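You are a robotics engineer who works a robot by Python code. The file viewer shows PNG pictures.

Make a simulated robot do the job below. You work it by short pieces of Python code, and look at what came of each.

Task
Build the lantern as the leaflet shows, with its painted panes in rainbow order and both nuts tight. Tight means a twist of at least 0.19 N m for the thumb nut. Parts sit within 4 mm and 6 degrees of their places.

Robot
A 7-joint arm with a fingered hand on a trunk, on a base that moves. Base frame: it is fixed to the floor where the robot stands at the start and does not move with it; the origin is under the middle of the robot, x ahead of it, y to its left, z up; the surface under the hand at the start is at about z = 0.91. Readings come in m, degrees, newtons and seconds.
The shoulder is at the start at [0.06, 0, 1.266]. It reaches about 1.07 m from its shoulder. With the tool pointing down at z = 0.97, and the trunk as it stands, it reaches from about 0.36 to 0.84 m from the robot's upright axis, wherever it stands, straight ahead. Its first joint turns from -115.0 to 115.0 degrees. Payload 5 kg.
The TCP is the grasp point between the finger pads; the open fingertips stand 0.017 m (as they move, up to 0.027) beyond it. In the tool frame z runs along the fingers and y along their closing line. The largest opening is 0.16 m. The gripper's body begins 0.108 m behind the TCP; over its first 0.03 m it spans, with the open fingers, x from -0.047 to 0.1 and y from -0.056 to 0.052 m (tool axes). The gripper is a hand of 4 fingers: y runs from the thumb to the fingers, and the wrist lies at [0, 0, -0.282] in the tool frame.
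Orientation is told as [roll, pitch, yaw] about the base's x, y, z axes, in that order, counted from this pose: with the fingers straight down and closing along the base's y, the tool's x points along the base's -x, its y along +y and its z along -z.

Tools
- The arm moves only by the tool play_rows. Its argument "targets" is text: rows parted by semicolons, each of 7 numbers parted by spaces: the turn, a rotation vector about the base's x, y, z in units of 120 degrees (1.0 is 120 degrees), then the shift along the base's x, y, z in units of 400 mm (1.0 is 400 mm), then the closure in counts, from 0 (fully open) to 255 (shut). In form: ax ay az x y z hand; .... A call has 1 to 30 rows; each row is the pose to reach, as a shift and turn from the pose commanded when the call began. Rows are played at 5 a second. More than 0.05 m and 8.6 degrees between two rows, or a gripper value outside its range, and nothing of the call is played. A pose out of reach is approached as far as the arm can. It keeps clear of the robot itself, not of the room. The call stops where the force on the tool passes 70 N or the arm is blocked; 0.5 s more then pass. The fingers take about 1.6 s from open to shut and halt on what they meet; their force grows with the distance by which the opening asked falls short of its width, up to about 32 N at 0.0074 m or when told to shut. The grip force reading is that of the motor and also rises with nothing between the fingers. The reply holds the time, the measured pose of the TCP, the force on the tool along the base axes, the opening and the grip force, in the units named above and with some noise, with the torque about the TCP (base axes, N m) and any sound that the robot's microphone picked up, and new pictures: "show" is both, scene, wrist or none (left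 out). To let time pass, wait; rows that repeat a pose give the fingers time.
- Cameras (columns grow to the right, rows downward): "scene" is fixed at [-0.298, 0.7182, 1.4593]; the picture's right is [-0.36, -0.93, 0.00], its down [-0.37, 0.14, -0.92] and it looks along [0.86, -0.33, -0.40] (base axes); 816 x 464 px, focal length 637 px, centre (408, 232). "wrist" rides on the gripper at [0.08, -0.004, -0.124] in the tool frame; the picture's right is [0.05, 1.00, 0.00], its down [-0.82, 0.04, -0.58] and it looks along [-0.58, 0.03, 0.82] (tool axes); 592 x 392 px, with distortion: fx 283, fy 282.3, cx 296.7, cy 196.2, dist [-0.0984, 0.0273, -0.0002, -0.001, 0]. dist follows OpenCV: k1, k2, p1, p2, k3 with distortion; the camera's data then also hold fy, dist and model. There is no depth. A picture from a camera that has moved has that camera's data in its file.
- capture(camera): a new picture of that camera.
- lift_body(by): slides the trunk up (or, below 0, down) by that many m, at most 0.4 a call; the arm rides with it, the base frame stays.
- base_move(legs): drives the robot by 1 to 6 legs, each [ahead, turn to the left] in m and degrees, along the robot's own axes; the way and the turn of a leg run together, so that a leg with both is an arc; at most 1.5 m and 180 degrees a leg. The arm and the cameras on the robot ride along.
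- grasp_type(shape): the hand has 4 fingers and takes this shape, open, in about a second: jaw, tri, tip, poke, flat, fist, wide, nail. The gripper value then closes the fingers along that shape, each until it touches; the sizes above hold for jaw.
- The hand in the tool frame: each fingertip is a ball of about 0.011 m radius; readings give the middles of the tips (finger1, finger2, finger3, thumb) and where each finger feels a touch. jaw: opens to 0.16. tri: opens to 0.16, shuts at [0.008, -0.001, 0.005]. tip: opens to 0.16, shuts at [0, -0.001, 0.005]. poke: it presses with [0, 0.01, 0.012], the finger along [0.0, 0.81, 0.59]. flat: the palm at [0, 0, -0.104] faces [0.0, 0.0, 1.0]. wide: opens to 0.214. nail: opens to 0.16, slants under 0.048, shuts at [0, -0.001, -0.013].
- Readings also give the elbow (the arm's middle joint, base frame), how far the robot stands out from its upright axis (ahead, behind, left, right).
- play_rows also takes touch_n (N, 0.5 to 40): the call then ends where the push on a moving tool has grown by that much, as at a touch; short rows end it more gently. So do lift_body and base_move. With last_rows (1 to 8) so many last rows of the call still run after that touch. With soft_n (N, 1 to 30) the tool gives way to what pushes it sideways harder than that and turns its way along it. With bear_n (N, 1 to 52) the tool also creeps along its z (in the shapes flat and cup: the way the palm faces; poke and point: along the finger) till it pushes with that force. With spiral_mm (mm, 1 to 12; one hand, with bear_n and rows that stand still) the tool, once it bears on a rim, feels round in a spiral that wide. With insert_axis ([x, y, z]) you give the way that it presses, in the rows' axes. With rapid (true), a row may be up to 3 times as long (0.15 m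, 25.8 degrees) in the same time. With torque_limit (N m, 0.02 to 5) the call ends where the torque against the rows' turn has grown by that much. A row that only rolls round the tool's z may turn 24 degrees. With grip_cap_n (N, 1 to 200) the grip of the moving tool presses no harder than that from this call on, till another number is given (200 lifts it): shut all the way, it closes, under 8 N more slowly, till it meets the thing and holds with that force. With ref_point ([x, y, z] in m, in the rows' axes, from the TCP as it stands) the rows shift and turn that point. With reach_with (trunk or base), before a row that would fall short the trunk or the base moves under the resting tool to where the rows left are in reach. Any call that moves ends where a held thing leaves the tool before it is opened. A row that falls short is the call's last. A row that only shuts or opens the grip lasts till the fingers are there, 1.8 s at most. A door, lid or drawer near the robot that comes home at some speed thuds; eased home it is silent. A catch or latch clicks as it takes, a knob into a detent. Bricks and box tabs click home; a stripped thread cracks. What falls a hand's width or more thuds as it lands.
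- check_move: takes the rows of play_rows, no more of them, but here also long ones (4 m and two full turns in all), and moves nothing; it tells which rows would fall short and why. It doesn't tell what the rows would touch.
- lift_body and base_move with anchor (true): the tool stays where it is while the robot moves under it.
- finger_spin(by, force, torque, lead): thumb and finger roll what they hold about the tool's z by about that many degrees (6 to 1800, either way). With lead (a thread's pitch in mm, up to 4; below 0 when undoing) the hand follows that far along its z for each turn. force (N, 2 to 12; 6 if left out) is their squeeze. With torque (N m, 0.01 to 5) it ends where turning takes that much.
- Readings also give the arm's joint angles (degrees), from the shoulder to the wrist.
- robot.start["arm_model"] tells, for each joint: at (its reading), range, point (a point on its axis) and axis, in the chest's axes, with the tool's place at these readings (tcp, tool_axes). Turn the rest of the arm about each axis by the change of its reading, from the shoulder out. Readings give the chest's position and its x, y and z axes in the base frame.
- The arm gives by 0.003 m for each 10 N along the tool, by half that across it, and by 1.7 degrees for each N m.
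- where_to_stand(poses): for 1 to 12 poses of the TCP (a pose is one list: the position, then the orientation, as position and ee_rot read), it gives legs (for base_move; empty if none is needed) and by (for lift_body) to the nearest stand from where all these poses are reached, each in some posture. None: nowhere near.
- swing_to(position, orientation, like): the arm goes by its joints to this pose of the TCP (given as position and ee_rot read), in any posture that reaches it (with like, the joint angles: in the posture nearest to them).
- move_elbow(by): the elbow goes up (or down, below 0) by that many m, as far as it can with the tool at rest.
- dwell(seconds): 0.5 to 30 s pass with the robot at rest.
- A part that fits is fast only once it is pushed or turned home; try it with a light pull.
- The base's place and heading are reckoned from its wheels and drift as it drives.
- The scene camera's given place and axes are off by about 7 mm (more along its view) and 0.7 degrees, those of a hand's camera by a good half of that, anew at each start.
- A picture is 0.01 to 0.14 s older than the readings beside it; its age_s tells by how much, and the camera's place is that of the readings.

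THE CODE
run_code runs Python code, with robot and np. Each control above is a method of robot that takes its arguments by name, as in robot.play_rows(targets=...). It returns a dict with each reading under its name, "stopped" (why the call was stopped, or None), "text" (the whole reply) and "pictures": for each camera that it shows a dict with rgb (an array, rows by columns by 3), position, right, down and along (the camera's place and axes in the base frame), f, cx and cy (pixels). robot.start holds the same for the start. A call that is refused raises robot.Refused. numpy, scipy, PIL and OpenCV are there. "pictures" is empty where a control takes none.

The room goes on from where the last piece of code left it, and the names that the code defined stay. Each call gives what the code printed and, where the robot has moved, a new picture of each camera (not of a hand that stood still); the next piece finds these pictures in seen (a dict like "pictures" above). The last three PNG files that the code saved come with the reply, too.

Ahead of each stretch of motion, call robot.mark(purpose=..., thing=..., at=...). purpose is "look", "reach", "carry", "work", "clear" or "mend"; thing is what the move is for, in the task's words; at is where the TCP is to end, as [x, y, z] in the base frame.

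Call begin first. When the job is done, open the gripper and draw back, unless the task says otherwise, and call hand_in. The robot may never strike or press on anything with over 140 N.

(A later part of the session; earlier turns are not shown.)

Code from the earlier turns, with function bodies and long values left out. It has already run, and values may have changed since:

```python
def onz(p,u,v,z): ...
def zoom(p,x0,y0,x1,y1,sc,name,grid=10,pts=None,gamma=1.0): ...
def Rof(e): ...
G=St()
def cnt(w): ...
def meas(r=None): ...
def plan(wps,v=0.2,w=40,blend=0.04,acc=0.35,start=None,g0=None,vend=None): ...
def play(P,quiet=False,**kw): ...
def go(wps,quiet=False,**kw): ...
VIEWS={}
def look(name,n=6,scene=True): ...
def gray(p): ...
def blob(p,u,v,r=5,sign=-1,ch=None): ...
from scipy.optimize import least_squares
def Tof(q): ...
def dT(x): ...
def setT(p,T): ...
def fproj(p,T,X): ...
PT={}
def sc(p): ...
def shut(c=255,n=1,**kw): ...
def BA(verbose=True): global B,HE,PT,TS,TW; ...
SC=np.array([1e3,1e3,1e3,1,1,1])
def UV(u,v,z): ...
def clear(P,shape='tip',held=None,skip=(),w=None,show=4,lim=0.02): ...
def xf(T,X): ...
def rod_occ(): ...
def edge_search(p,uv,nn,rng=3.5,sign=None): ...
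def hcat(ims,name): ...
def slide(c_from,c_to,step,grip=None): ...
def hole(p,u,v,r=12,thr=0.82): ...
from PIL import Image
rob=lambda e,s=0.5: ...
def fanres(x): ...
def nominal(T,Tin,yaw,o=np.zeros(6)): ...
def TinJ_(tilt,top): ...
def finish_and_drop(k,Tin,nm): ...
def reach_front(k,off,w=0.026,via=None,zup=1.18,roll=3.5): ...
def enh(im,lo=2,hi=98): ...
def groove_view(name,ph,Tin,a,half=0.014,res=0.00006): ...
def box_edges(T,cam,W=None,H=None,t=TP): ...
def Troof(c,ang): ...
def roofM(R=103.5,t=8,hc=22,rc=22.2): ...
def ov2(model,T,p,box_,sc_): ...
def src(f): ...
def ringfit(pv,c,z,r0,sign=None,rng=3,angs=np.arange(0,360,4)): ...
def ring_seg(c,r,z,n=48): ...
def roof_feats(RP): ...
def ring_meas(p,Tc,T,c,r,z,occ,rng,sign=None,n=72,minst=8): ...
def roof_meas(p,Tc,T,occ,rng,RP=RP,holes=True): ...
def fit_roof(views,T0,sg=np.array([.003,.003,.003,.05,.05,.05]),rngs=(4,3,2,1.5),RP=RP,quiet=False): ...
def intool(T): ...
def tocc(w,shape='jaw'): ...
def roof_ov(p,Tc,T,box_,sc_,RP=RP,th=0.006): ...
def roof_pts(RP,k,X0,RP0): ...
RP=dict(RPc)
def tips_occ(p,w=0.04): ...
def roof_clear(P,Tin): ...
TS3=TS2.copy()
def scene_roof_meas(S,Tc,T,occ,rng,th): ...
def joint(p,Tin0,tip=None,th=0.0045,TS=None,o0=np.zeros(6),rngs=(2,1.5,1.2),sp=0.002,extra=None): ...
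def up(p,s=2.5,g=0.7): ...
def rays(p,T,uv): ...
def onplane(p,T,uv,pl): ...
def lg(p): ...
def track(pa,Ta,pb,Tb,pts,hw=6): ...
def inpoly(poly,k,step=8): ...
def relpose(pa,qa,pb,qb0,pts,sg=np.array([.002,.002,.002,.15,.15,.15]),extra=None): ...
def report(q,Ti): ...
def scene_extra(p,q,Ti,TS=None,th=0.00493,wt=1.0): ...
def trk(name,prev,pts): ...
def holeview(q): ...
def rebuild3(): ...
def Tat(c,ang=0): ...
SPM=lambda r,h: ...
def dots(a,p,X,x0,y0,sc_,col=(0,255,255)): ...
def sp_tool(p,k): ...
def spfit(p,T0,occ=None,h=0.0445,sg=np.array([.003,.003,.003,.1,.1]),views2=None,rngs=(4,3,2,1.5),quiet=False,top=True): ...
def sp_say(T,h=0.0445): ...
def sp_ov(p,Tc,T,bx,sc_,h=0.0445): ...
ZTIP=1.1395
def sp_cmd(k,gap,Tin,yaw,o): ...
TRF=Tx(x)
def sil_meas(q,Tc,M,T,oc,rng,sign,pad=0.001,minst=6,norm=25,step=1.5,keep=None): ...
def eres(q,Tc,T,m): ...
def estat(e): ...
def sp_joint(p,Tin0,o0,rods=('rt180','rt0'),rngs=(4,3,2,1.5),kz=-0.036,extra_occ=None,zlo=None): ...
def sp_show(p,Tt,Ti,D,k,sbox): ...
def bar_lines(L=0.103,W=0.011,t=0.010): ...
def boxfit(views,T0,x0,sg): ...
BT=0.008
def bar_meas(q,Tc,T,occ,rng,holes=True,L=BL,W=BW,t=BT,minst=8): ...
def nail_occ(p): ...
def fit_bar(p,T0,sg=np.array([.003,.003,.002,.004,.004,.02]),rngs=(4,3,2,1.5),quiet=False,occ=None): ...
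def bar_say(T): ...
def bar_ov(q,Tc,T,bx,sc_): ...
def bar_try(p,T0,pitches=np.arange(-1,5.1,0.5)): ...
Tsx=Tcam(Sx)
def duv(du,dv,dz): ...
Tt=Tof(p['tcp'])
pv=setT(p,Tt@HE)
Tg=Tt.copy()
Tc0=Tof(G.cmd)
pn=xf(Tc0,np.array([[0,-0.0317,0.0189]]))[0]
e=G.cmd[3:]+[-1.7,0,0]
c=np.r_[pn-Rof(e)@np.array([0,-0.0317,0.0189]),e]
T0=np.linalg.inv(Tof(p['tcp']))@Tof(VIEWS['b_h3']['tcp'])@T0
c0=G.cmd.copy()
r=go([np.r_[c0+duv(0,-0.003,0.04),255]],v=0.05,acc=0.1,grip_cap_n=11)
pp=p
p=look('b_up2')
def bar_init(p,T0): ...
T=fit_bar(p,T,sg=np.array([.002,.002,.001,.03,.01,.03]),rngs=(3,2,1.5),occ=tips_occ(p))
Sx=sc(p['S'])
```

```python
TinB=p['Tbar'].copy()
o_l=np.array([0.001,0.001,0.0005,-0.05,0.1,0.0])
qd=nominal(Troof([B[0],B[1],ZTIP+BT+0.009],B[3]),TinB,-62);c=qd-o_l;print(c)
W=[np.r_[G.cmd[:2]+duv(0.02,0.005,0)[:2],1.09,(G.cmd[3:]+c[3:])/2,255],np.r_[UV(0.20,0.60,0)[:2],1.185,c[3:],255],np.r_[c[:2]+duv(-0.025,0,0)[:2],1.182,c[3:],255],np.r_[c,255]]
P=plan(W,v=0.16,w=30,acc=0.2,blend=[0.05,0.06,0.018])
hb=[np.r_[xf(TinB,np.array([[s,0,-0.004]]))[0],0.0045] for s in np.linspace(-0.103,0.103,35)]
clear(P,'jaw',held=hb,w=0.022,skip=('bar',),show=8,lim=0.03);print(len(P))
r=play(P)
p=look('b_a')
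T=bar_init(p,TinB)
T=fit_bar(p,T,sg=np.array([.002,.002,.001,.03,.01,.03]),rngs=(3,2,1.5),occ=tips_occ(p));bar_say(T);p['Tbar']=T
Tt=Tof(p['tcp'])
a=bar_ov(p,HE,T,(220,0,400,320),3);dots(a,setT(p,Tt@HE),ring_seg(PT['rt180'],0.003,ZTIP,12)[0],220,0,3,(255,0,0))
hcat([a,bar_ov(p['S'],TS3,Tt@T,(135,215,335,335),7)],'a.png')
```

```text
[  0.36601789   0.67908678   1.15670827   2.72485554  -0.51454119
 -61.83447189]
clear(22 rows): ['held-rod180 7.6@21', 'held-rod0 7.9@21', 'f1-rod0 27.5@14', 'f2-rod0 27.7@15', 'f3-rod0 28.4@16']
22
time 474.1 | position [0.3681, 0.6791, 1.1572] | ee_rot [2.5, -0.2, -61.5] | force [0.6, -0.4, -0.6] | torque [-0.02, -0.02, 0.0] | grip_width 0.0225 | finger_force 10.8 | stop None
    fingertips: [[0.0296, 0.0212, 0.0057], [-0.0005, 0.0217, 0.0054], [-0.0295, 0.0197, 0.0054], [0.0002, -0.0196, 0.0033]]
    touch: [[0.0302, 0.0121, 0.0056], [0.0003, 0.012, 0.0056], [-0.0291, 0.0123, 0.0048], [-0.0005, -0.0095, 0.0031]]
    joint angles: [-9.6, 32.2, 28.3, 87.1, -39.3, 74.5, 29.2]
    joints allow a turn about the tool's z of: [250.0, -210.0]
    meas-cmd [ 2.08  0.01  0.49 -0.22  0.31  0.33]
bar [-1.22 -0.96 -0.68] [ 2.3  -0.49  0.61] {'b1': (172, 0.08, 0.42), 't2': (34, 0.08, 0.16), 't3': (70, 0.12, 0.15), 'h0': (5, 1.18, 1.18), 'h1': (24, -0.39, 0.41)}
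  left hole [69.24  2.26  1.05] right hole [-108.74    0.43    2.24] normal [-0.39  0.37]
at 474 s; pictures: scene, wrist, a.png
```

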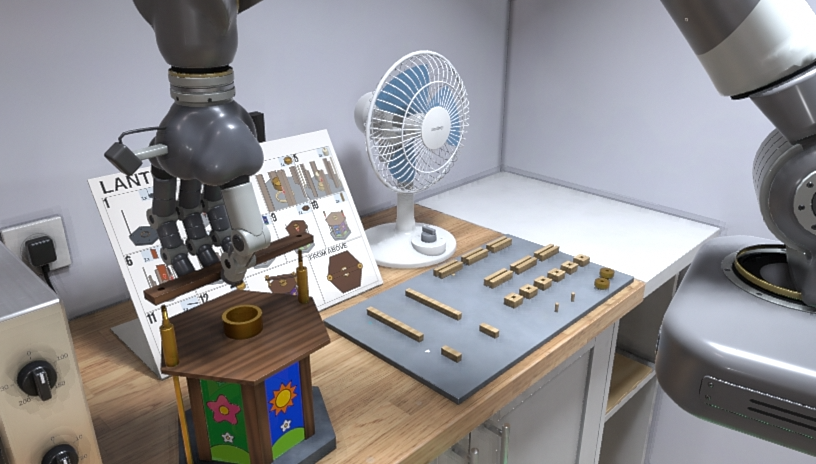

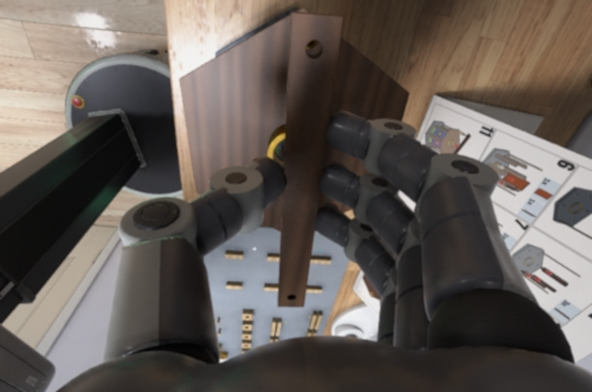

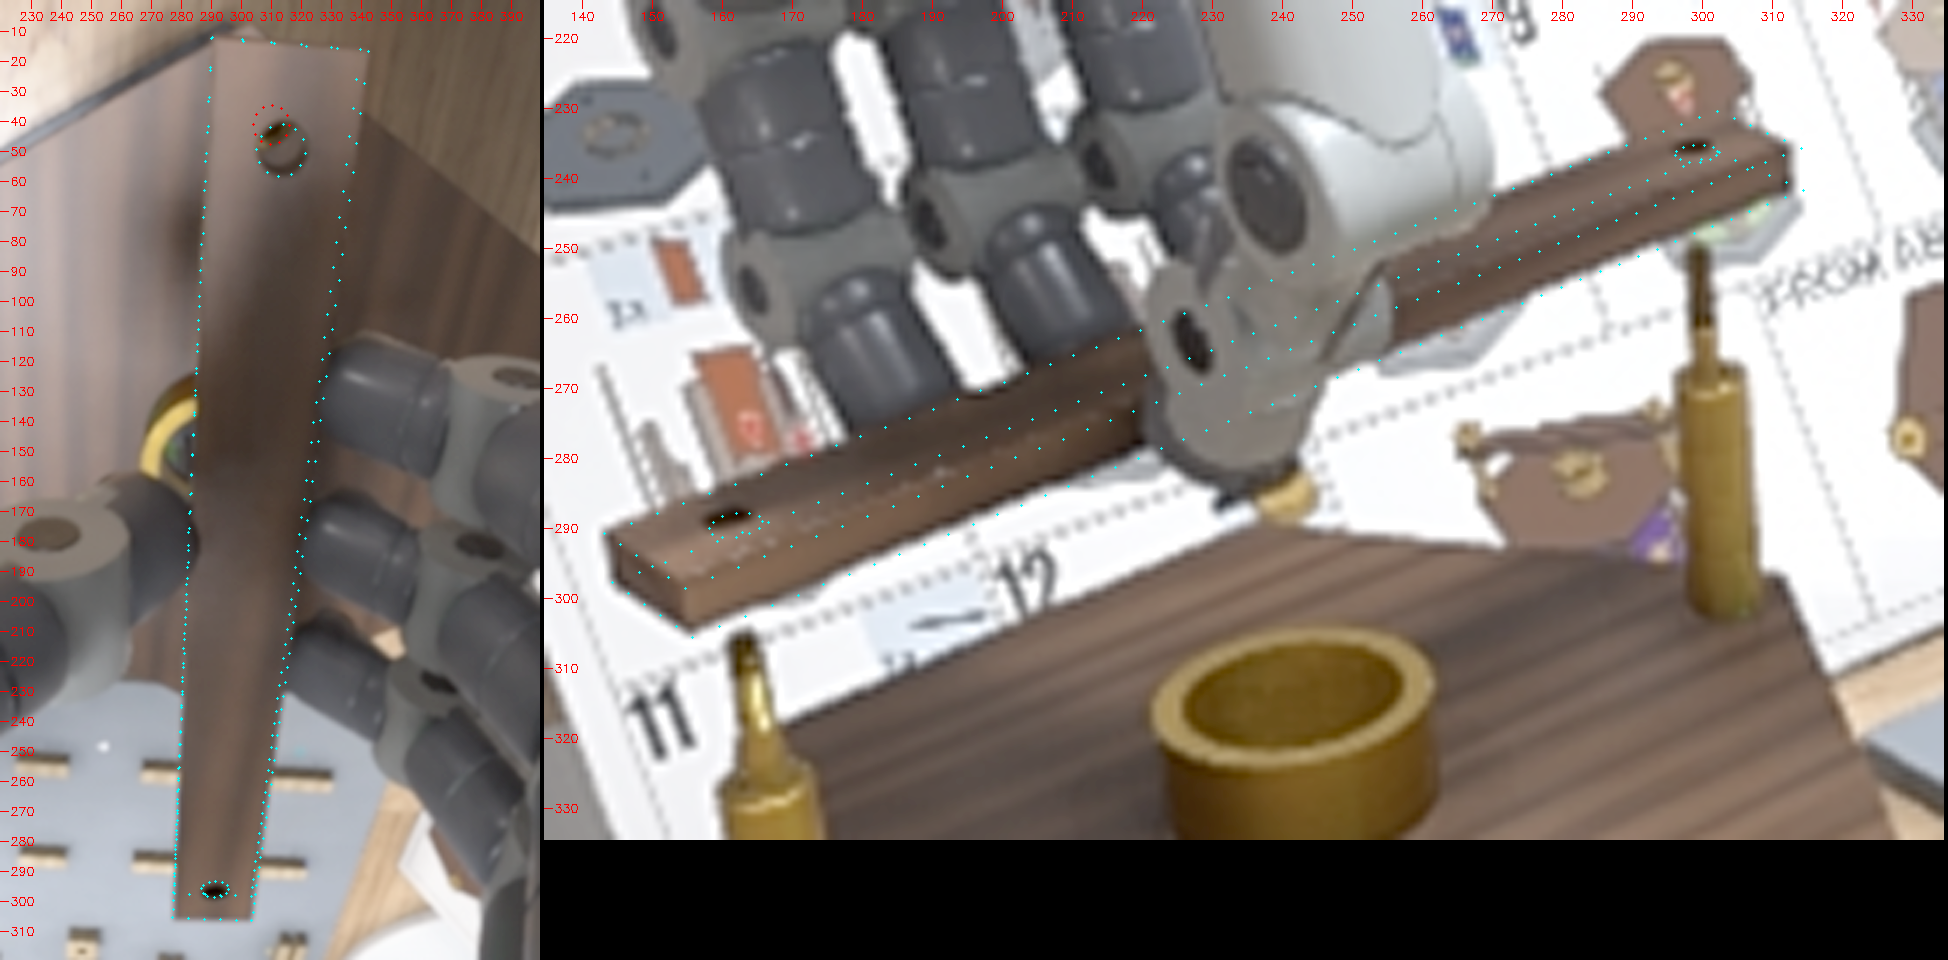

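```python
def bar_joint(p,Tin0,o0,rngs=(3,2,1.5,1.2),sgi=np.array([.0005,.0005,.001,.02,.006,.004]),extra=None):
    q0=p['tcp']+o0;x=np.zeros(15);sg=np.r_[[0.002]*3,[0.12]*3,sgi,0.0003,0.0003,0.001];oct_=tips_occ(p)
    F=lambda x:(Tof(q0+x[:6]),Tin0@dT(x[6:12]),TRF@dT([x[12],x[13],0,0,0,x[14]]))
    for rng in rngs:
        Tt,Ti,Tr=F(x);Tc=Tt@HE;D=[]
        och=np.c_[xf(Tt,oct_[:,:3]),oct_[:,3]+0.003]
        ocb=np.c_[xf(Tt@Ti,np.array([[s,0,-0.004] for s in np.linspace(-0.1,0.1,41)])),np.full(41,0.012)]
        for k,m in bar_meas(p,HE,Ti,oct_,min(rng,1.5),holes=False).items(): D.append(('w'+k,'hand',m))
        for k,s_,r_ in(('h0',1,0.0036),('h1',-1,0.0039)):
            m=ring_meas(p,HE,Ti,(s_*0.089,0),r_,0,None,1.5,sign=np.ones(3)/1.73,n=24,minst=5)
            if m is not None and k=='h0': D.append((k,'hand',m))
        for k,m in bar_meas(p['S'],TS3,Tt@Ti,np.vstack([och+[0,0,0,0.002],rod_occ()]),rng,holes=False,minst=14).items(): D.append(('s'+k,'scene',m))
        for k,m in roof_meas(p,Tc,Tr,np.vstack([och,ocb]),rng,RP,holes=False).items(): D.append((k,'roof',m))
        def res(x,det=False):
            Tt,Ti,Tr=F(x)
            E=[eres(p,HE,Ti,m) if f=='hand' else eres(p['S'],TS3,Tt@Ti,m) if f=='scene' else eres(p,Tt@HE,Tr,m) for k,f,m in D]
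            if det: return {d[0]:estat(e)[:2] for d,e in zip(D,E)}
            return np.concatenate([x/sg]+[rob(e)*d[2][3]/(1.0 if d[1]=='scene' else 0.7) for d,e in zip(D,E)]+([] if extra is None else [extra(Tt,Ti)]))
        x=least_squares(res,x,x_scale=sg).x
    Tt,Ti,Tr=F(x);print('true-tcp',((o0+x[:6])*SC).round(2),res(x,True));bar_say(Ti)
    p['true']=q0+x[:6];p['Tbar']=Ti;G.true=p['true'];G.o=G.true-G.cmd;Tw=Tt@Ti
    for s_,k in((1,'rt0'),(-1,'rt180')): print('  hole-tip',k,((xf(Tw,np.array([[s_*B[6],0,-BT]]))[0]-np.r_[PT[k][:2],ZTIP])*1e3).round(2))
    print('  tilt',np.degrees(Tw[:2,2]).round(2),'axis',np.degrees(np.arctan2(Tw[1,0],Tw[0,0])).round(2))
    return Tt,Ti
def bar_show(p,Tt,Ti):
    bx=(293,28,335,70);a=enh(zoom(p,*bx,14,None,5),0.5,99.9)
    dots(a,setT(p,HE),xf(Ti,ring_seg((-0.089,0),0.0039,0,24)[0]),bx[0],bx[1],14);dots(a,setT(p,Tt@HE),ring_seg(PT['rt180'],0.003,ZTIP-0.0005,24)[0],bx[0],bx[1],14,(255,0,0))
    hcat([a,bar_ov(p['S'],TS3,Tt@Ti,(138,280,183,325),13),bar_ov(p['S'],TS3,Tt@Ti,(278,225,323,270),13)],'a.png')
Tt,Ti=bar_joint(p,TinB,np.array([0.0,0.001,0.001,0,0,0]),rngs=(4,3,2,1.5,1.2))
bar_show(p,Tt,Ti)
```

```text
true-tcp [-0.44  0.47  0.83  0.02  0.07  0.03] {'wt1': (173, 0.19), 'wt2': (34, -0.01), 'wt3': (71, 0.16), 'h0': (24, 0.39), 'st0': (7, 0.33), 'st1': (70, 0.55), 'sb1': (87, -0.27), 'sb2': (8, -0.2), 'st3': (48, -0.23), 'e1': (5, -0.29), 'e2': (32, 0.06), 'e3': (47, -0.03), 'e4': (34, -0.04), 'e5': (3, 0.82), 'ro': (9, -0.26), 'ri': (7, -0.08)}
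  left hole [69.21  2.38  1.28] right hole [-108.78    0.47    1.91] normal [-0.22  1.89]
  hole-tip rt0 [ 1.9  -0.62  8.88]
  hole-tip rt180 [ 0.83 -1.18  9.2 ]
  tilt [-0.5  -0.38] axis -62.08
at 474 s; pictures: a.png
```

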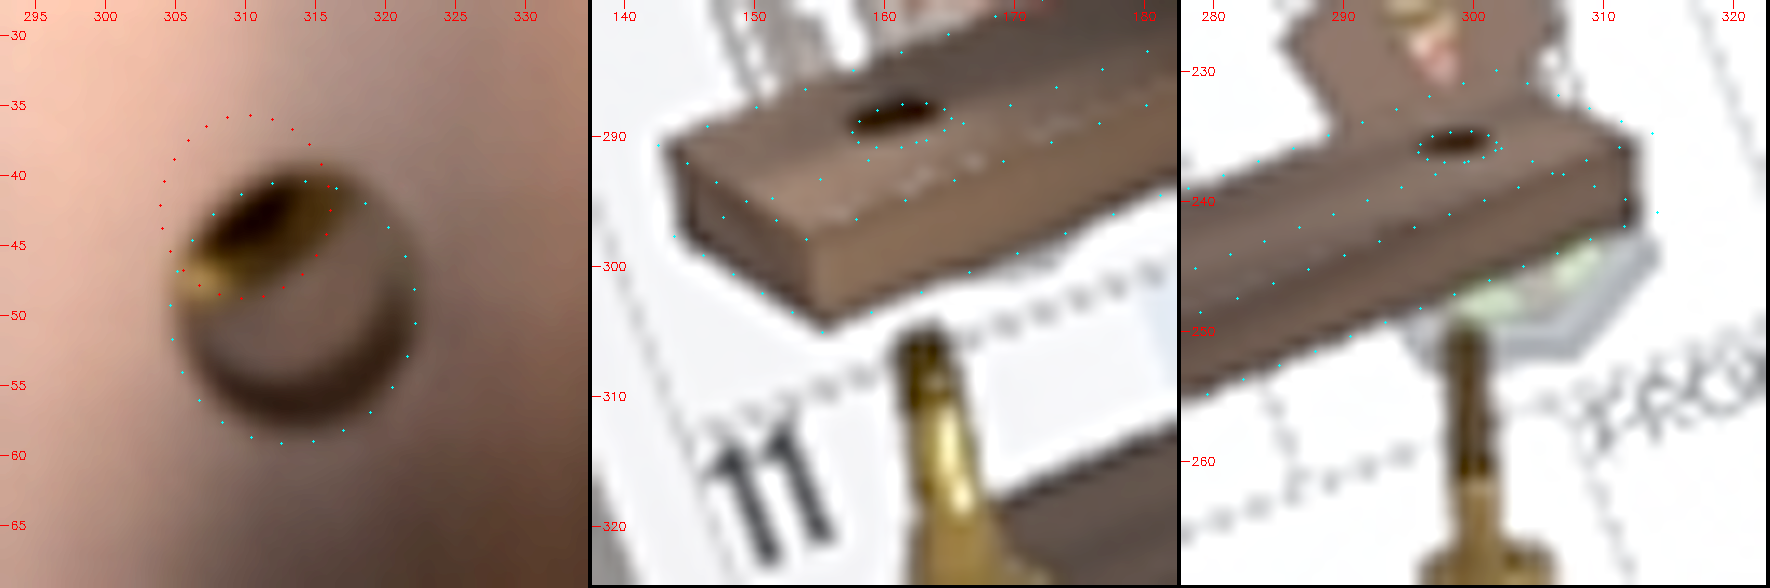

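```python
q=VIEWS['b_up2'];T=q['Tbar'];pv=setT(q,HE)
def circ_px(q,c0,r0,sign):
    c=np.array(list(c0)+[r0,r0],float);a=np.linspace(0,2*np.pi,48,endpoint=False);n=np.c_[np.cos(a),np.sin(a)]
    for it in range(3):
        uv=c[:2]+n*c[2:];o,st=edge_search(q,uv,n,1.5,sign);k=st>5;E=(uv+o[:,None]*n)[k]
        c=least_squares(lambda c:(np.hypot((E[:,0]-c[0])/c[2],(E[:,1]-c[1])/c[3])-1)*c[2],c,loss='cauchy',f_scale=0.2).x
    return c.round(2),k.sum()
for k in('b_up2','b_a'): print(k,circ_px(VIEWS[k],(313.4,48.4),9,[1,0.3,-0.3]),blob(VIEWS[k],290.8,296.3,6))
def on_bar(u,v): 
    Ti=np.linalg.inv(T);return (onz(setT(q,Ti@HE),u,v,0)*1e3).round(2)
ch=circ_px(q,(313.4,48.4),9,[1,0.3,-0.3])[0];print('near hole',on_bar(*ch[:2]),'far hole',on_bar(*blob(q,290.8,296.3,6)))
for uv,n in(((316,13.5),(0,-1.)),((290,305.5),(0,1.))):
    o,st=edge_search(q,np.array([uv],float),np.array([n]),2,[-0.3,0,1]);print('end',on_bar(*(np.array(uv)+o[0]*np.array(n))))
```

```text
b_up2 (array([313.43,  48.47,   9.06,   9.29]), np.int64(48)) (np.float64(290.58), np.float64(295.99))
b_a (array([313.66,  48.81,   8.85,   9.32]), np.int64(48)) (np.float64(291.18), np.float64(296.73))
near hole [-8.901e+01  4.000e-02  0.000e+00] far hole [88.66 -0.34  0.  ]
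end [-103.07   -0.21    0.  ]
end [ 1.0213e+02 -9.0000e-02  0.0000e+00]
at 474 s; pictures: none, as the robot has not moved
```

```python
def bar_extra(p,Tt,Ti,scene=True):
    hn=circ_px(p,fproj(p,HE,xf(Ti,np.array([[-0.089,0,0]])))[0],9,[1,0.3,-0.3])[0][:2]
    uv=fproj(p['S'],TS3,xf(Tt@Ti,np.array([[-0.089,0,0],[0.089,0,0]])))
    sn,sf=np.array(blob(p['S'],*uv[0],4)),np.array(blob(p['S'],*uv[1],3));print('holes',hn,sn,sf)
    def f(Tt,Ti,det=False):
        e1=fproj(p,HE,xf(Ti,np.array([[-0.089,0,0]])))[0]-hn;e2=fproj(p['S'],TS3,xf(Tt@Ti,np.array([[-0.089,0,0],[0.089,0,0]])))-[sn,sf]
        if det: return e1.round(2),e2.round(2)
        return np.r_[e1/0.06,(e2/[0.15,0.5]).ravel()]
    return f
ex=bar_extra(p,Tt,TinB)
Tt,Ti=bar_joint(p,TinB,np.array([-0.0004,0.0005,0.0008,0,0,0]),rngs=(2,1.5,1.2),extra=ex);print(ex(Tt,Ti,True))
bar_show(p,Tt,Ti)
```

```text
holes [313.66  48.82] [161.   287.64] [298.55 235.48]
true-tcp [-0.31  0.33  0.94  0.02  0.15  0.03] {'wt1': (171, 0.18), 'wt2': (34, 0.99), 'wt3': (73, 0.18), 'h0': (24, 0.4), 'st0': (7, 0.28), 'st1': (71, 0.43), 'sb1': (88, -0.41), 'sb2': (8, -0.06), 'st3': (47, -0.17), 'e1': (5, -0.2), 'e2': (32, 0.09), 'e3': (47, -0.05), 'e4': (34, -0.02), 'e5': (3, 0.81), 'ro': (9, -0.21), 'ri': (7, -0.03)}
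  left hole [69.66  2.43  1.36] right hole [-108.33    0.45    1.72] normal [-0.14  1.91]
  hole-tip rt0 [ 1.79 -0.38  9.03]
  hole-tip rt180 [ 0.8  -0.9   9.33]
  tilt [-0.5  -0.37] axis -62.11
(array([-0.01,  0.03]), array([[0.02, 1.48],
       [0.06, 0.3 ]]))
at 474 s; pictures: a.png
```

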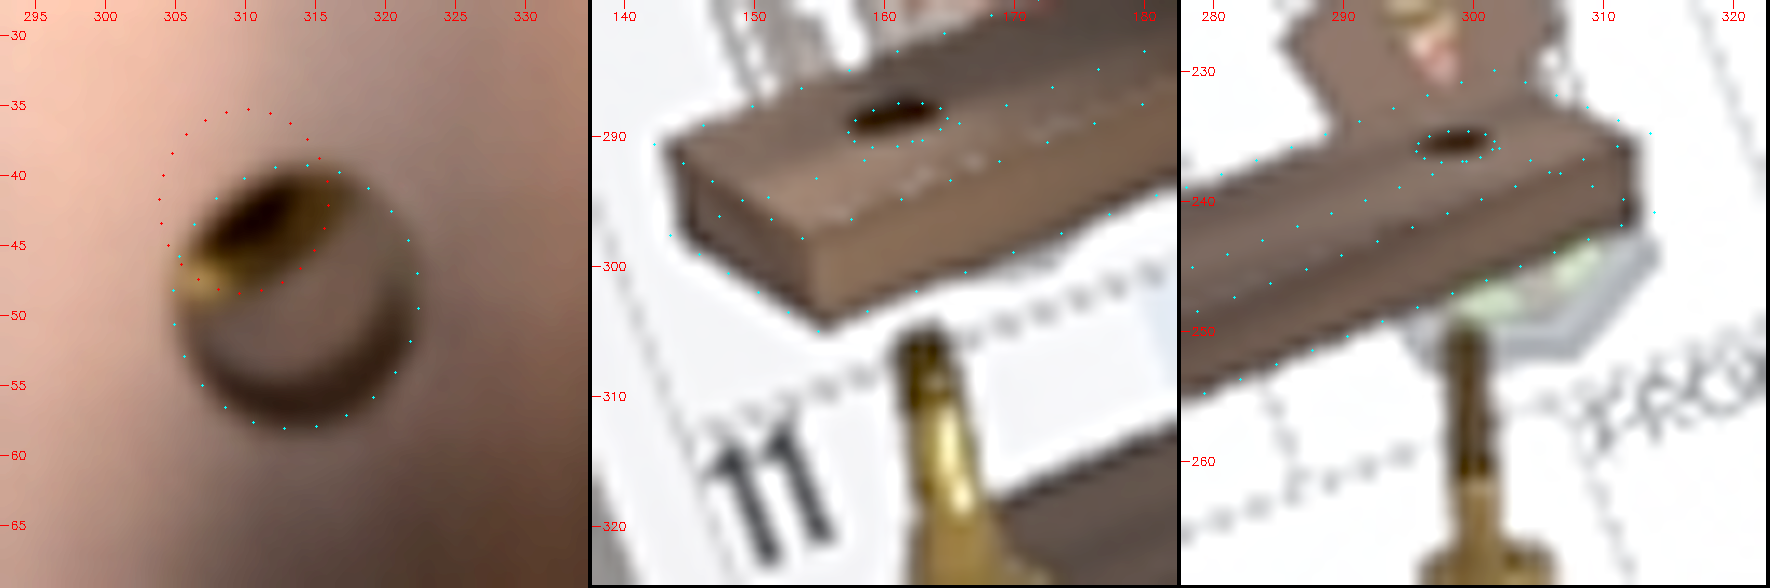

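```python
c=G.cmd+np.array([-0.0012,0.0006,-0.0066,0,0,-0.4])
r=play(slide(G.cmd,c,0.0025,255),quiet=True)
pp=p;p=look('b_b')
o0=pp['true']-pp['tcp'];ex=bar_extra(p,Tof(p['tcp']+o0),pp['Tbar'])
Tt,Ti=bar_joint(p,pp['Tbar'],o0,rngs=(3,2,1.5,1.2),sgi=np.array([.0003,.0003,.0003,.01,.003,.002]),extra=ex);print(ex(Tt,Ti,True))
bar_show(p,Tt,Ti)
```

```text
holes [313.42  48.63] [162.51 293.69] [299.59 240.49]
true-tcp [ 0.86 -0.11  0.8   0.05  0.26  0.02] {'wt1': (174, 0.2), 'wt2': (34, 1.17), 'wt3': (74, 0.18), 'h0': (24, 0.48), 'st0': (8, 0.17), 'st1': (73, 0.53), 'sb1': (79, -0.31), 'sb2': (8, -0.17), 'st3': (54, -0.03), 'e1': (5, -0.22), 'e2': (32, 0.12), 'e3': (50, -0.05), 'e4': (34, 0.01), 'e5': (5, -0.15), 'ro': (7, -0.2), 'ri': (5, -0.0)}
  left hole [69.76  2.3   1.21] right hole [-108.24    0.78    1.93] normal [-0.25  2.03]
  hole-tip rt0 [ 1.3  -1.13  2.57]
  hole-tip rt180 [ 0.99 -1.29  2.62]
  tilt [-0.81 -0.44] axis -62.35
(array([-0.03,  0.01]), array([[-0.04,  1.19],
       [ 0.11,  0.3 ]]))
at 475 s; pictures: scene, wrist, a.png
```

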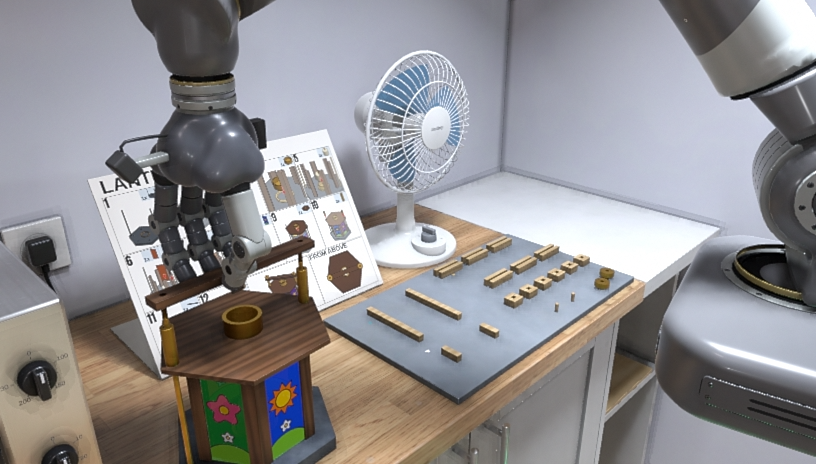

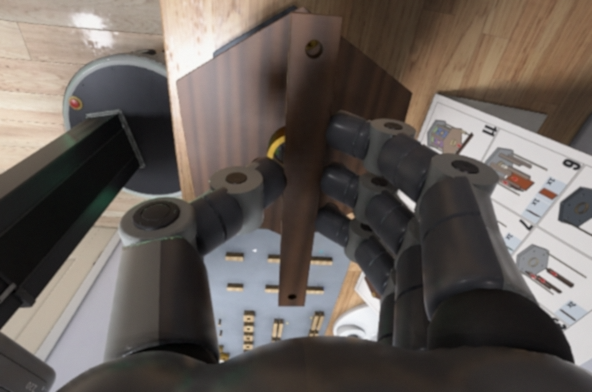

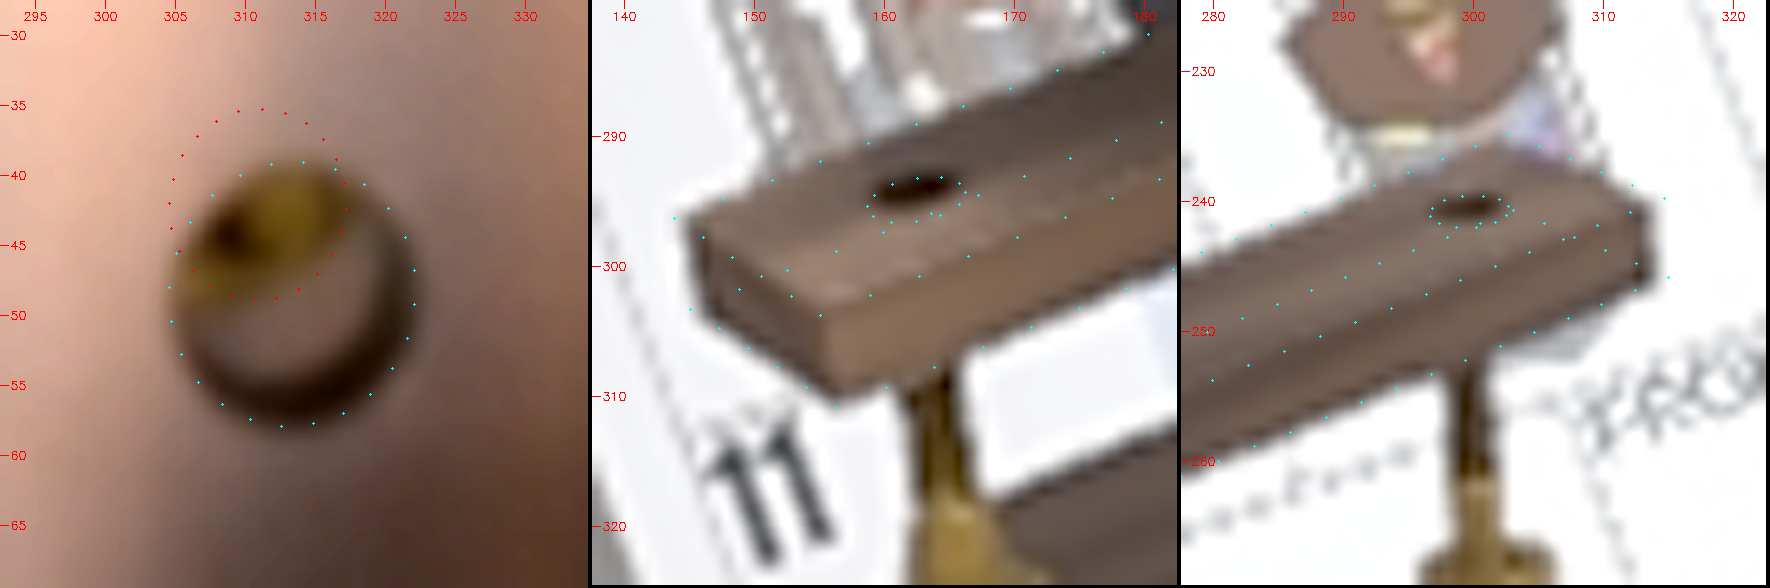

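```python
c=G.cmd+np.array([-0.0011,0.0011,-0.0006,0,0,-0.08])
r=play(slide(G.cmd,c,0.001,255),quiet=True)
pp=p;p=look('b_c')
o0=pp['true']-pp['tcp'];ex=bar_extra(p,Tof(p['tcp']+o0),pp['Tbar'])
Tt,Ti=bar_joint(p,pp['Tbar'],o0,rngs=(3,2,1.5,1.2),sgi=np.array([.0003,.0003,.0003,.01,.003,.002]),extra=ex);print(ex(Tt,Ti,True))
bar_show(p,Tt,Ti)
```

```text
holes [313.28  48.77] [161.77 295.08] [299.65 241.62]
true-tcp [ 0.92  0.36 -0.28  0.05  0.3   0.  ] {'wt1': (186, 0.14), 'wt2': (34, 1.11), 'wt3': (79, 0.18), 'h0': (24, 0.45), 'st0': (8, 0.05), 'st1': (71, 0.56), 'sb1': (85, -0.28), 'sb2': (8, -0.14), 'st3': (53, 0.01), 'e1': (4, 0.01), 'e2': (34, 0.06), 'e3': (48, -0.04), 'e4': (31, 0.02), 'e5': (5, 0.41), 'ro': (5, -0.18), 'ri': (2, 0.06)}
  left hole [69.69  2.25  1.2 ] right hole [-108.3     0.82    1.97] normal [-0.27  2.1 ]
  hole-tip rt0 [-1.52 -0.42  2.17]
  hole-tip rt180 [-1.86 -0.6   2.4 ]
  tilt [-0.71 -0.46] axis -62.34
(array([-0.03,  0.03]), array([[ 0.08,  1.38],
       [-0.01,  0.45]]))
at 476 s; pictures: scene, wrist, a.png
```

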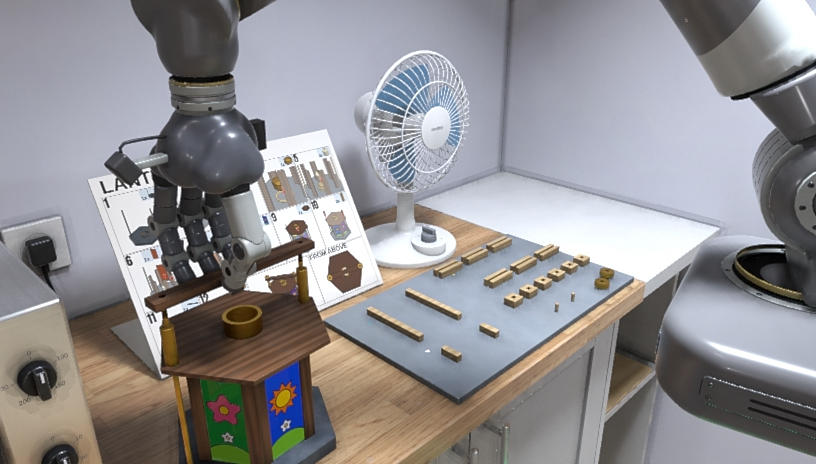

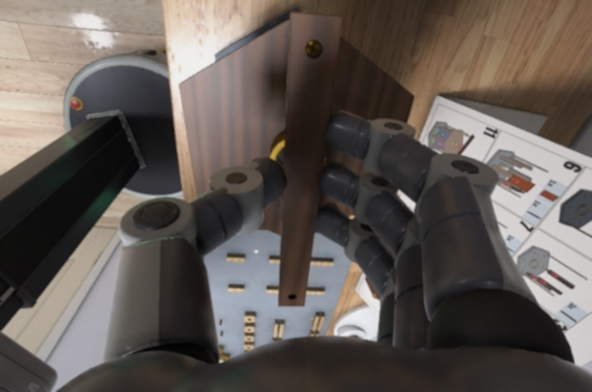

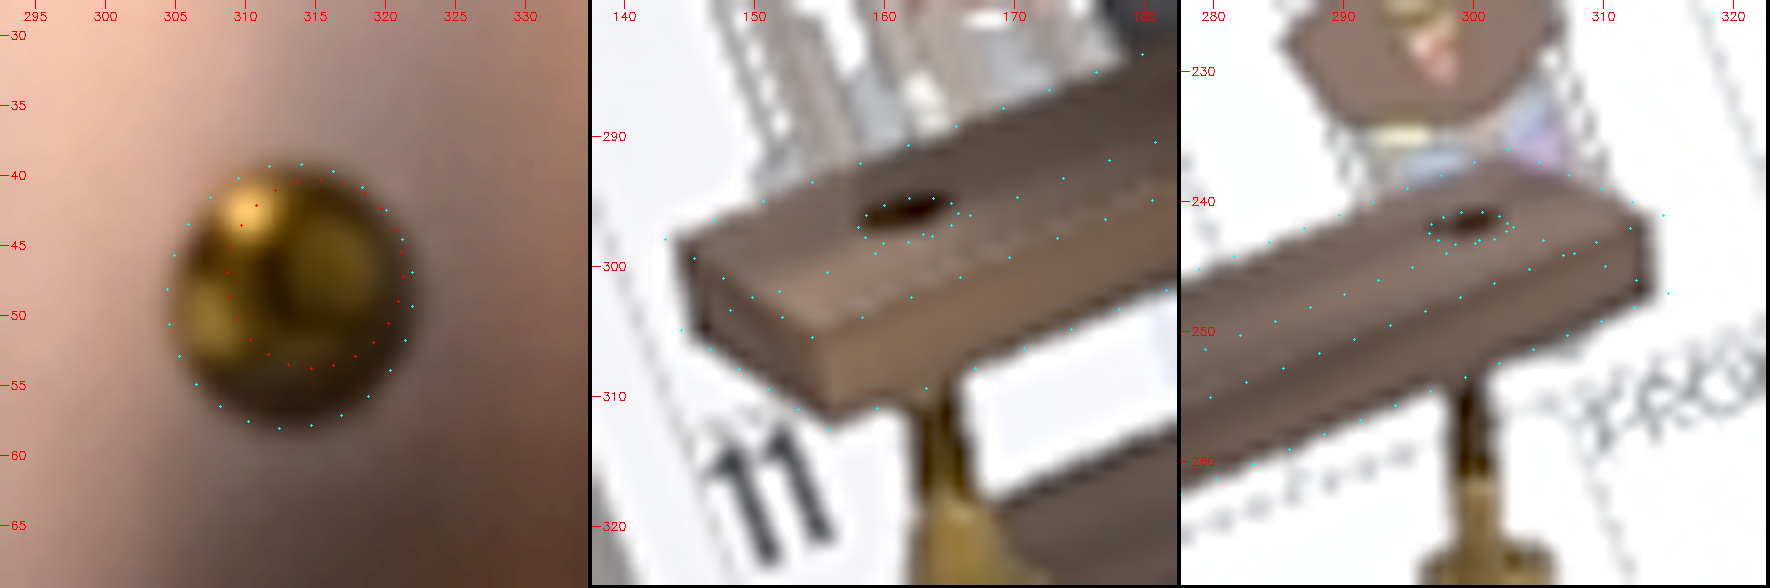

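```python
c1=G.cmd+np.array([0.0010,0.0006,-0.0012,0,0,-0.05]);c2=c1+np.array([0,0,-0.0095,0,0,0])
r=play([np.r_[c1,255]]+slide(c1,c2,0.0016,255),touch_n=2)
pp=p;p=look('b_d')
o0=pp['true']-pp['tcp']
def bar_extra_w(p,Ti):
    hn=circ_px(p,fproj(p,HE,xf(Ti,np.array([[-0.089,0,0]])))[0],9,[1,0.3,-0.3])[0][:2];print('hole',hn)
    return lambda Tt,Ti:(fproj(p,HE,xf(Ti,np.array([[-0.089,0,0]])))[0]-hn)/0.1
Tt,Ti=bar_joint(p,pp['Tbar'],o0,rngs=(3,2,1.5,1.2),sgi=np.array([.0003,.0003,.0003,.01,.01,.003]),extra=bar_extra_w(p,pp['Tbar']))
bar_show(p,Tt,Ti)
```

```text
time 477.6 | position [0.3661, 0.6802, 1.1386] | ee_rot [2.9, -0.5, -61.9] | force [-0.6, 0.6, -0.2] | torque [0.01, 0.0, 0.01] | grip_width 0.0219 | finger_force 10.3 | stop None
    fingertips: [[0.0296, 0.0212, 0.0057], [-0.0005, 0.0217, 0.0054], [-0.0295, 0.0203, 0.0059], [0.0002, -0.0196, 0.0033]]
    touch: [[0.0301, 0.0122, 0.0057], [0.0002, 0.0122, 0.0059], [-0.0299, 0.0115, 0.0052], [0.0004, -0.0107, 0.0027]]
    joint angles: [-10.4, 33.2, 27.6, 88.3, -39.4, 72.0, 31.7]
    joints allow a turn about the tool's z of: [250.0, -210.0]
    meas-cmd [ 1.38 -1.19 -0.21  0.18  0.01  0.46]
hole [313.56  49.17]
true-tcp [0.33 0.28 1.43 0.05 0.25 0.02] {'wt1': (178, 0.15), 'wt2': (34, 0.85), 'wt3': (76, 0.19), 'h0': (21, -0.21), 'st0': (8, 0.26), 'st1': (63, 0.77), 'sb1': (62, -0.2), 'sb2': (7, -0.48), 'st3': (47, -0.1), 'e1': (3, -0.03), 'e2': (35, 0.05), 'e3': (51, -0.0), 'e4': (31, 0.01), 'e5': (10, -0.31), 'ro': (3, -0.15), 'ri': (1, 0.22)}
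  left hole [69.49  2.36  1.35] right hole [-108.5     0.84    2.22] normal [-0.3   2.21]
  hole-tip rt0 [ 0.24  0.35 -9.17]
  hole-tip rt180 [-0.08  0.19 -9.  ]
  tilt [-0.63 -0.39] axis -62.35
at 478 s; pictures: scene, wrist, a.png
```

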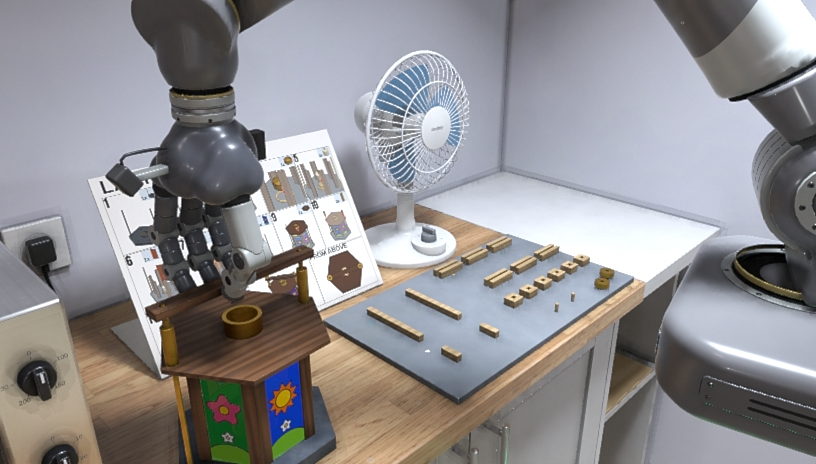

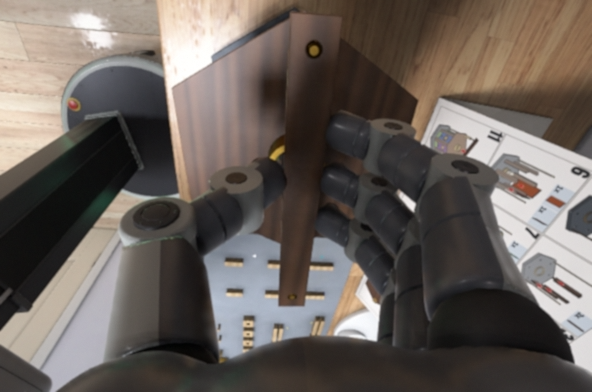

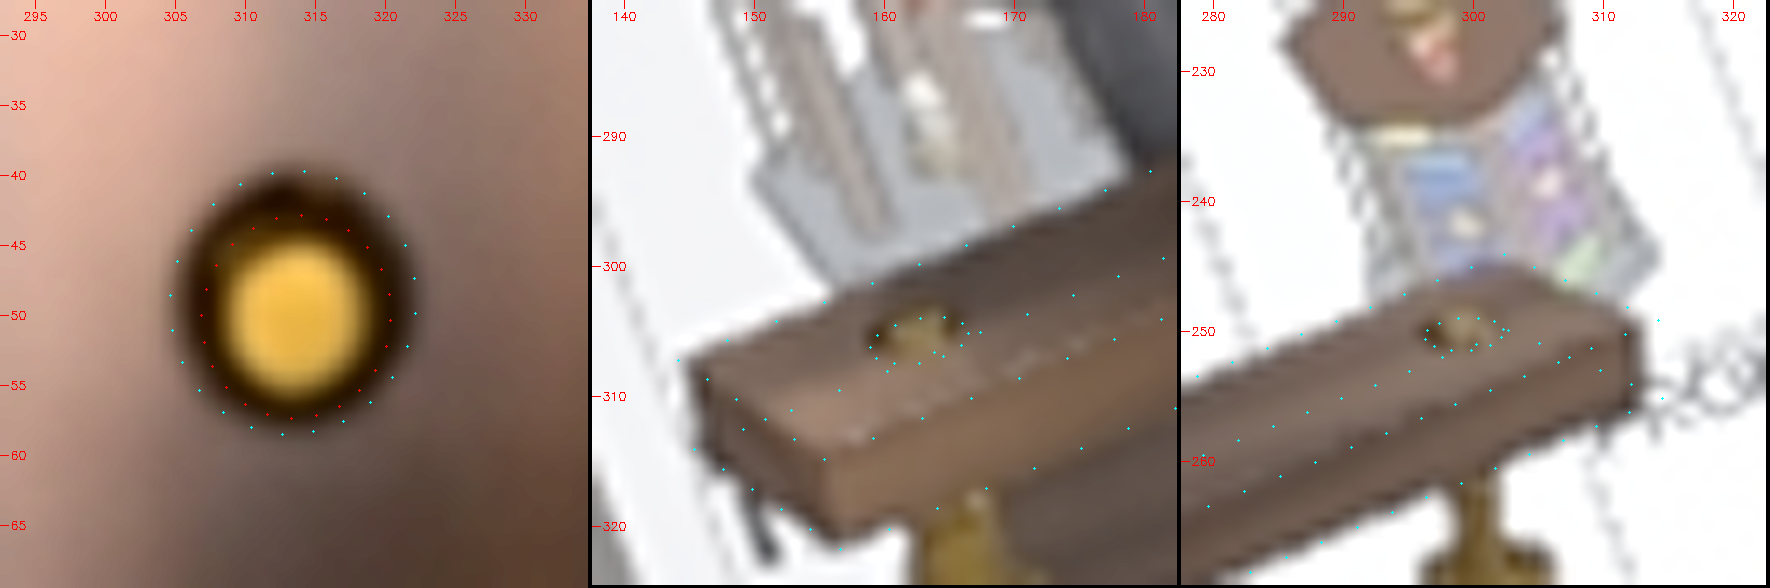

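```python
z0=meas()[2]
c1=G.cmd+np.array([-0.0001,-0.0002,-0.0195,0,0,0])
r=play(slide(G.cmd,c1,0.0018,255),touch_n=2.5)
print('went',(z0-meas()[2])*1e3)
pp=p;p=look('b_e')
Tt,Ti=bar_joint(p,pp['Tbar'],pp['true']-pp['tcp'],rngs=(3,2,1.5,1.2),sgi=np.array([.0005,.0005,.001,.02,.02,.003]))
Image.fromarray(bar_ov(p['S'],TS3,Tt@Ti,(135,235,335,375),7)).save('a.png')
```

```text
time 479.0 | position [0.3645, 0.6798, 1.135] | ee_rot [2.9, -0.5, -61.9] | force [0.7, 0.0, -0.2] | torque [0.03, 0.0, -0.02] | grip_width 0.0225 | finger_force 11.2 | stop stopped in row 4: the force on the tool changed by as much as was asked; the commanded pose now lies on the row's line, as far along as the tool got
    fingertips: [[0.0296, 0.0212, 0.0057], [-0.0005, 0.0217, 0.0054], [-0.0295, 0.0203, 0.0059], [-0.001, -0.0199, 0.0025]]
    touch: [[0.0304, 0.0122, 0.0068], [0.0003, 0.0117, 0.0053], [-0.0309, 0.0116, 0.0055], [-0.0004, -0.0104, 0.0031]]
    joint angles: [-10.5, 33.5, 27.5, 88.6, -39.3, 71.3, 32.1]
    joints allow a turn about the tool's z of: [250.0, -220.0]
    stopped in row 4: the force on the tool changed by as much as was asked; the commanded pose now lies on the row's line, as far along as the tool got
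    meas-cmd [0. 0. 0. 0. 0. 0.]
went 3.6000000000000476
true-tcp [1.22 0.62 0.09 0.06 0.16 0.03] {'wt1': (163, 0.09), 'wb2': (32, 0.11), 'wt3': (80, -0.01), 'h0': (24, -0.03), 'st0': (7, 0.33), 'st1': (55, 0.83), 'sb1': (61, -0.2), 'sb2': (8, -0.6), 'st3': (40, -0.08), 'e1': (3, -0.13), 'e2': (38, 0.03), 'e3': (52, 0.03), 'e4': (32, 0.04), 'e5': (14, -0.21), 'ro': (2, -0.15)}
  left hole [68.97  1.78  0.78] right hole [-109.01    1.59    3.14] normal [-0.76  1.81]
  hole-tip rt0 [  0.51   0.29 -14.81]
  hole-tip rt180 [ -1.06  -0.55 -13.51]
  tilt [-0.82 -0.91] axis -61.89
at 479 s; pictures: scene, wrist, a.png
```

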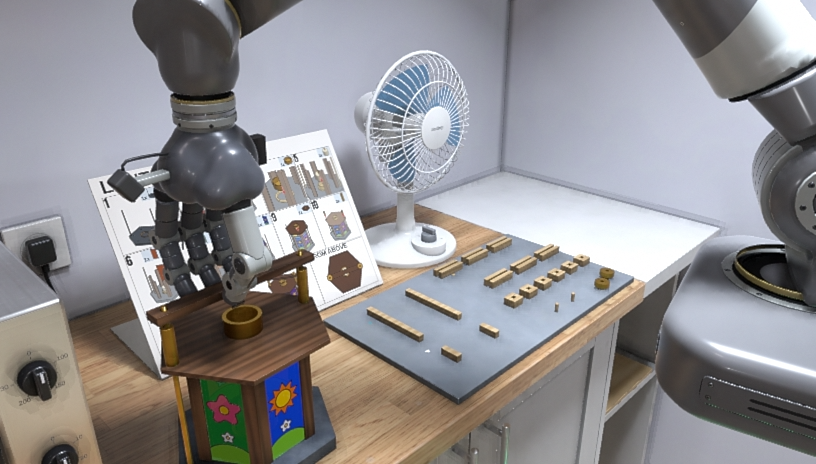

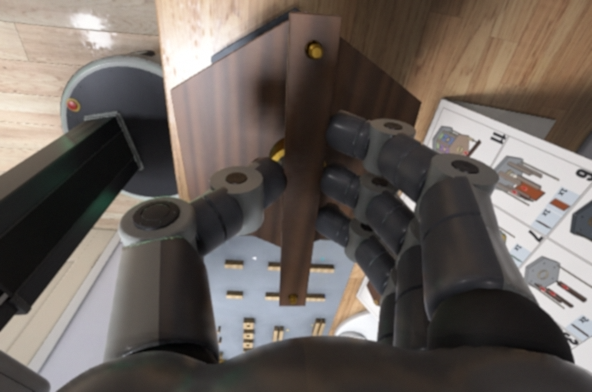

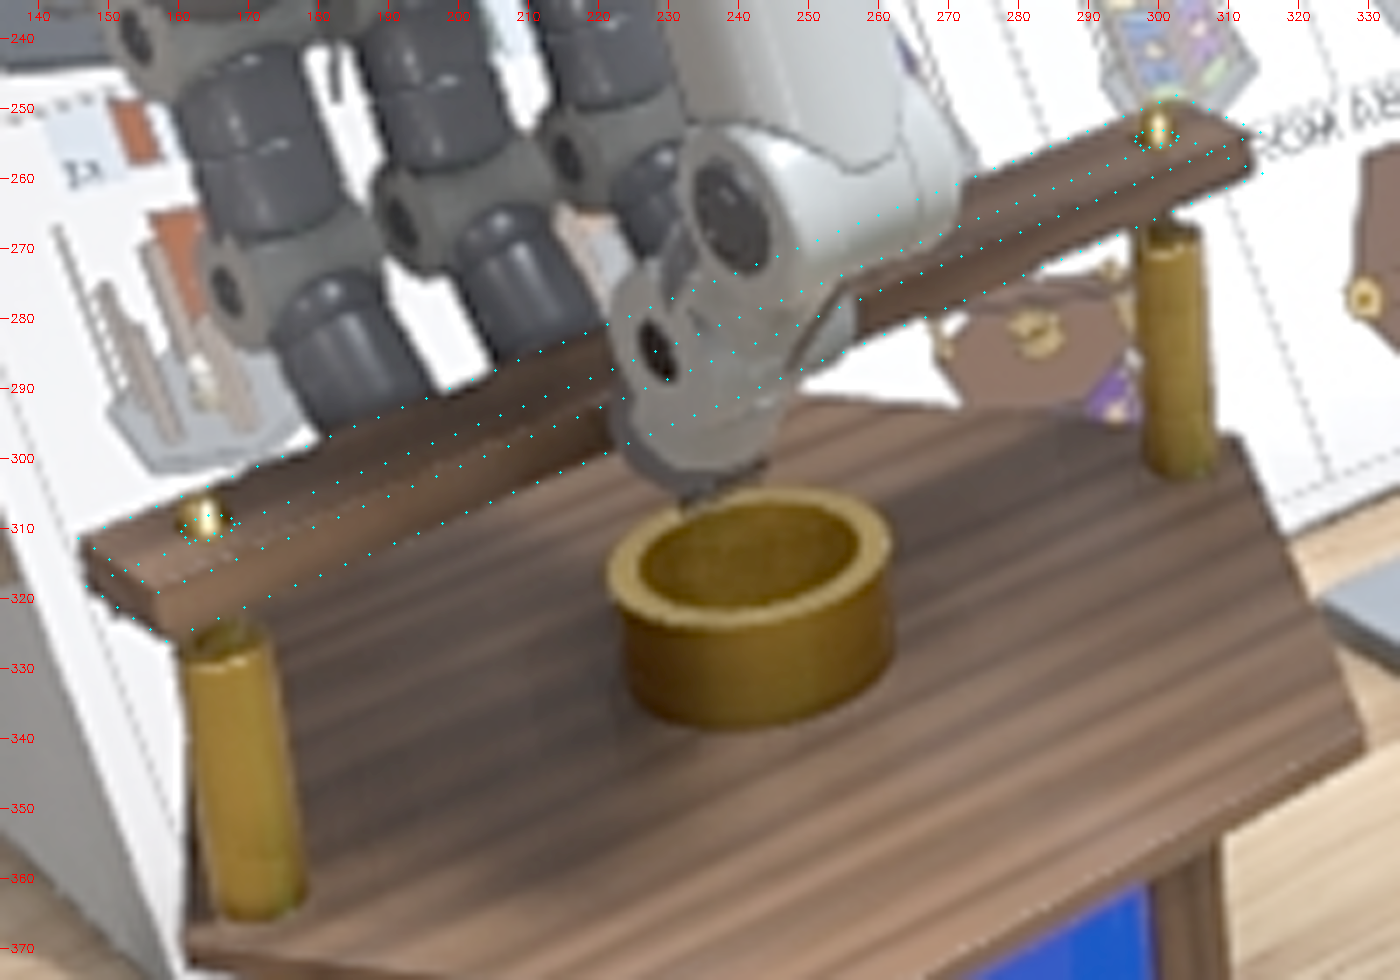

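```python
pe=VIEWS['b_e'];pd_=VIEWS['b_d']
for q in(pd_,pe): print(blob(q,291,297,6))
hcat([enh(zoom(q,293,28,335,70,11,None,5),0.5,99.9) for q in(pd_,pe)]+[enh(zoom(q,272,280,312,316,11,None,5),0.5,99.9) for q in(pd_,pe)],'a.png')
Tt,Ti=bar_joint(pe,pd_['Tbar'],pe['true']-pe['tcp'],rngs=(2,1.5,1.2),sgi=np.array([.0005,.0005,.001,.02,.02,.003]),extra=bar_extra_w(pe,pd_['Tbar']))
```

```text
(np.float64(292.95), np.float64(295.68))
(np.float64(292.99), np.float64(295.07))
hole [313.99  49.94]
true-tcp [1.49 0.58 0.32 0.06 0.2  0.  ] {'wb1': (173, 0.19), 'wb2': (32, 0.35), 'wt3': (74, 0.31), 'h0': (24, 0.02), 'st0': (7, 0.52), 'st1': (50, 0.75), 'sb1': (60, -0.08), 'sb2': (8, 0.03), 'st3': (38, -0.16), 'e1': (3, 0.12), 'e2': (38, 0.07), 'e3': (53, -0.01), 'e4': (32, 0.07), 'e5': (14, -0.12), 'ro': (3, -0.02), 'ri': (1, 0.29)}
  left hole [69.09  2.64  2.21] right hole [-108.9     1.47    3.17] normal [-0.32  1.83]
  hole-tip rt0 [  0.61   0.21 -14.69]
  hole-tip rt180 [  0.04  -0.08 -14.61]
  tilt [-0.99 -0.55] axis -62.26
at 479 s; pictures: a.png
```

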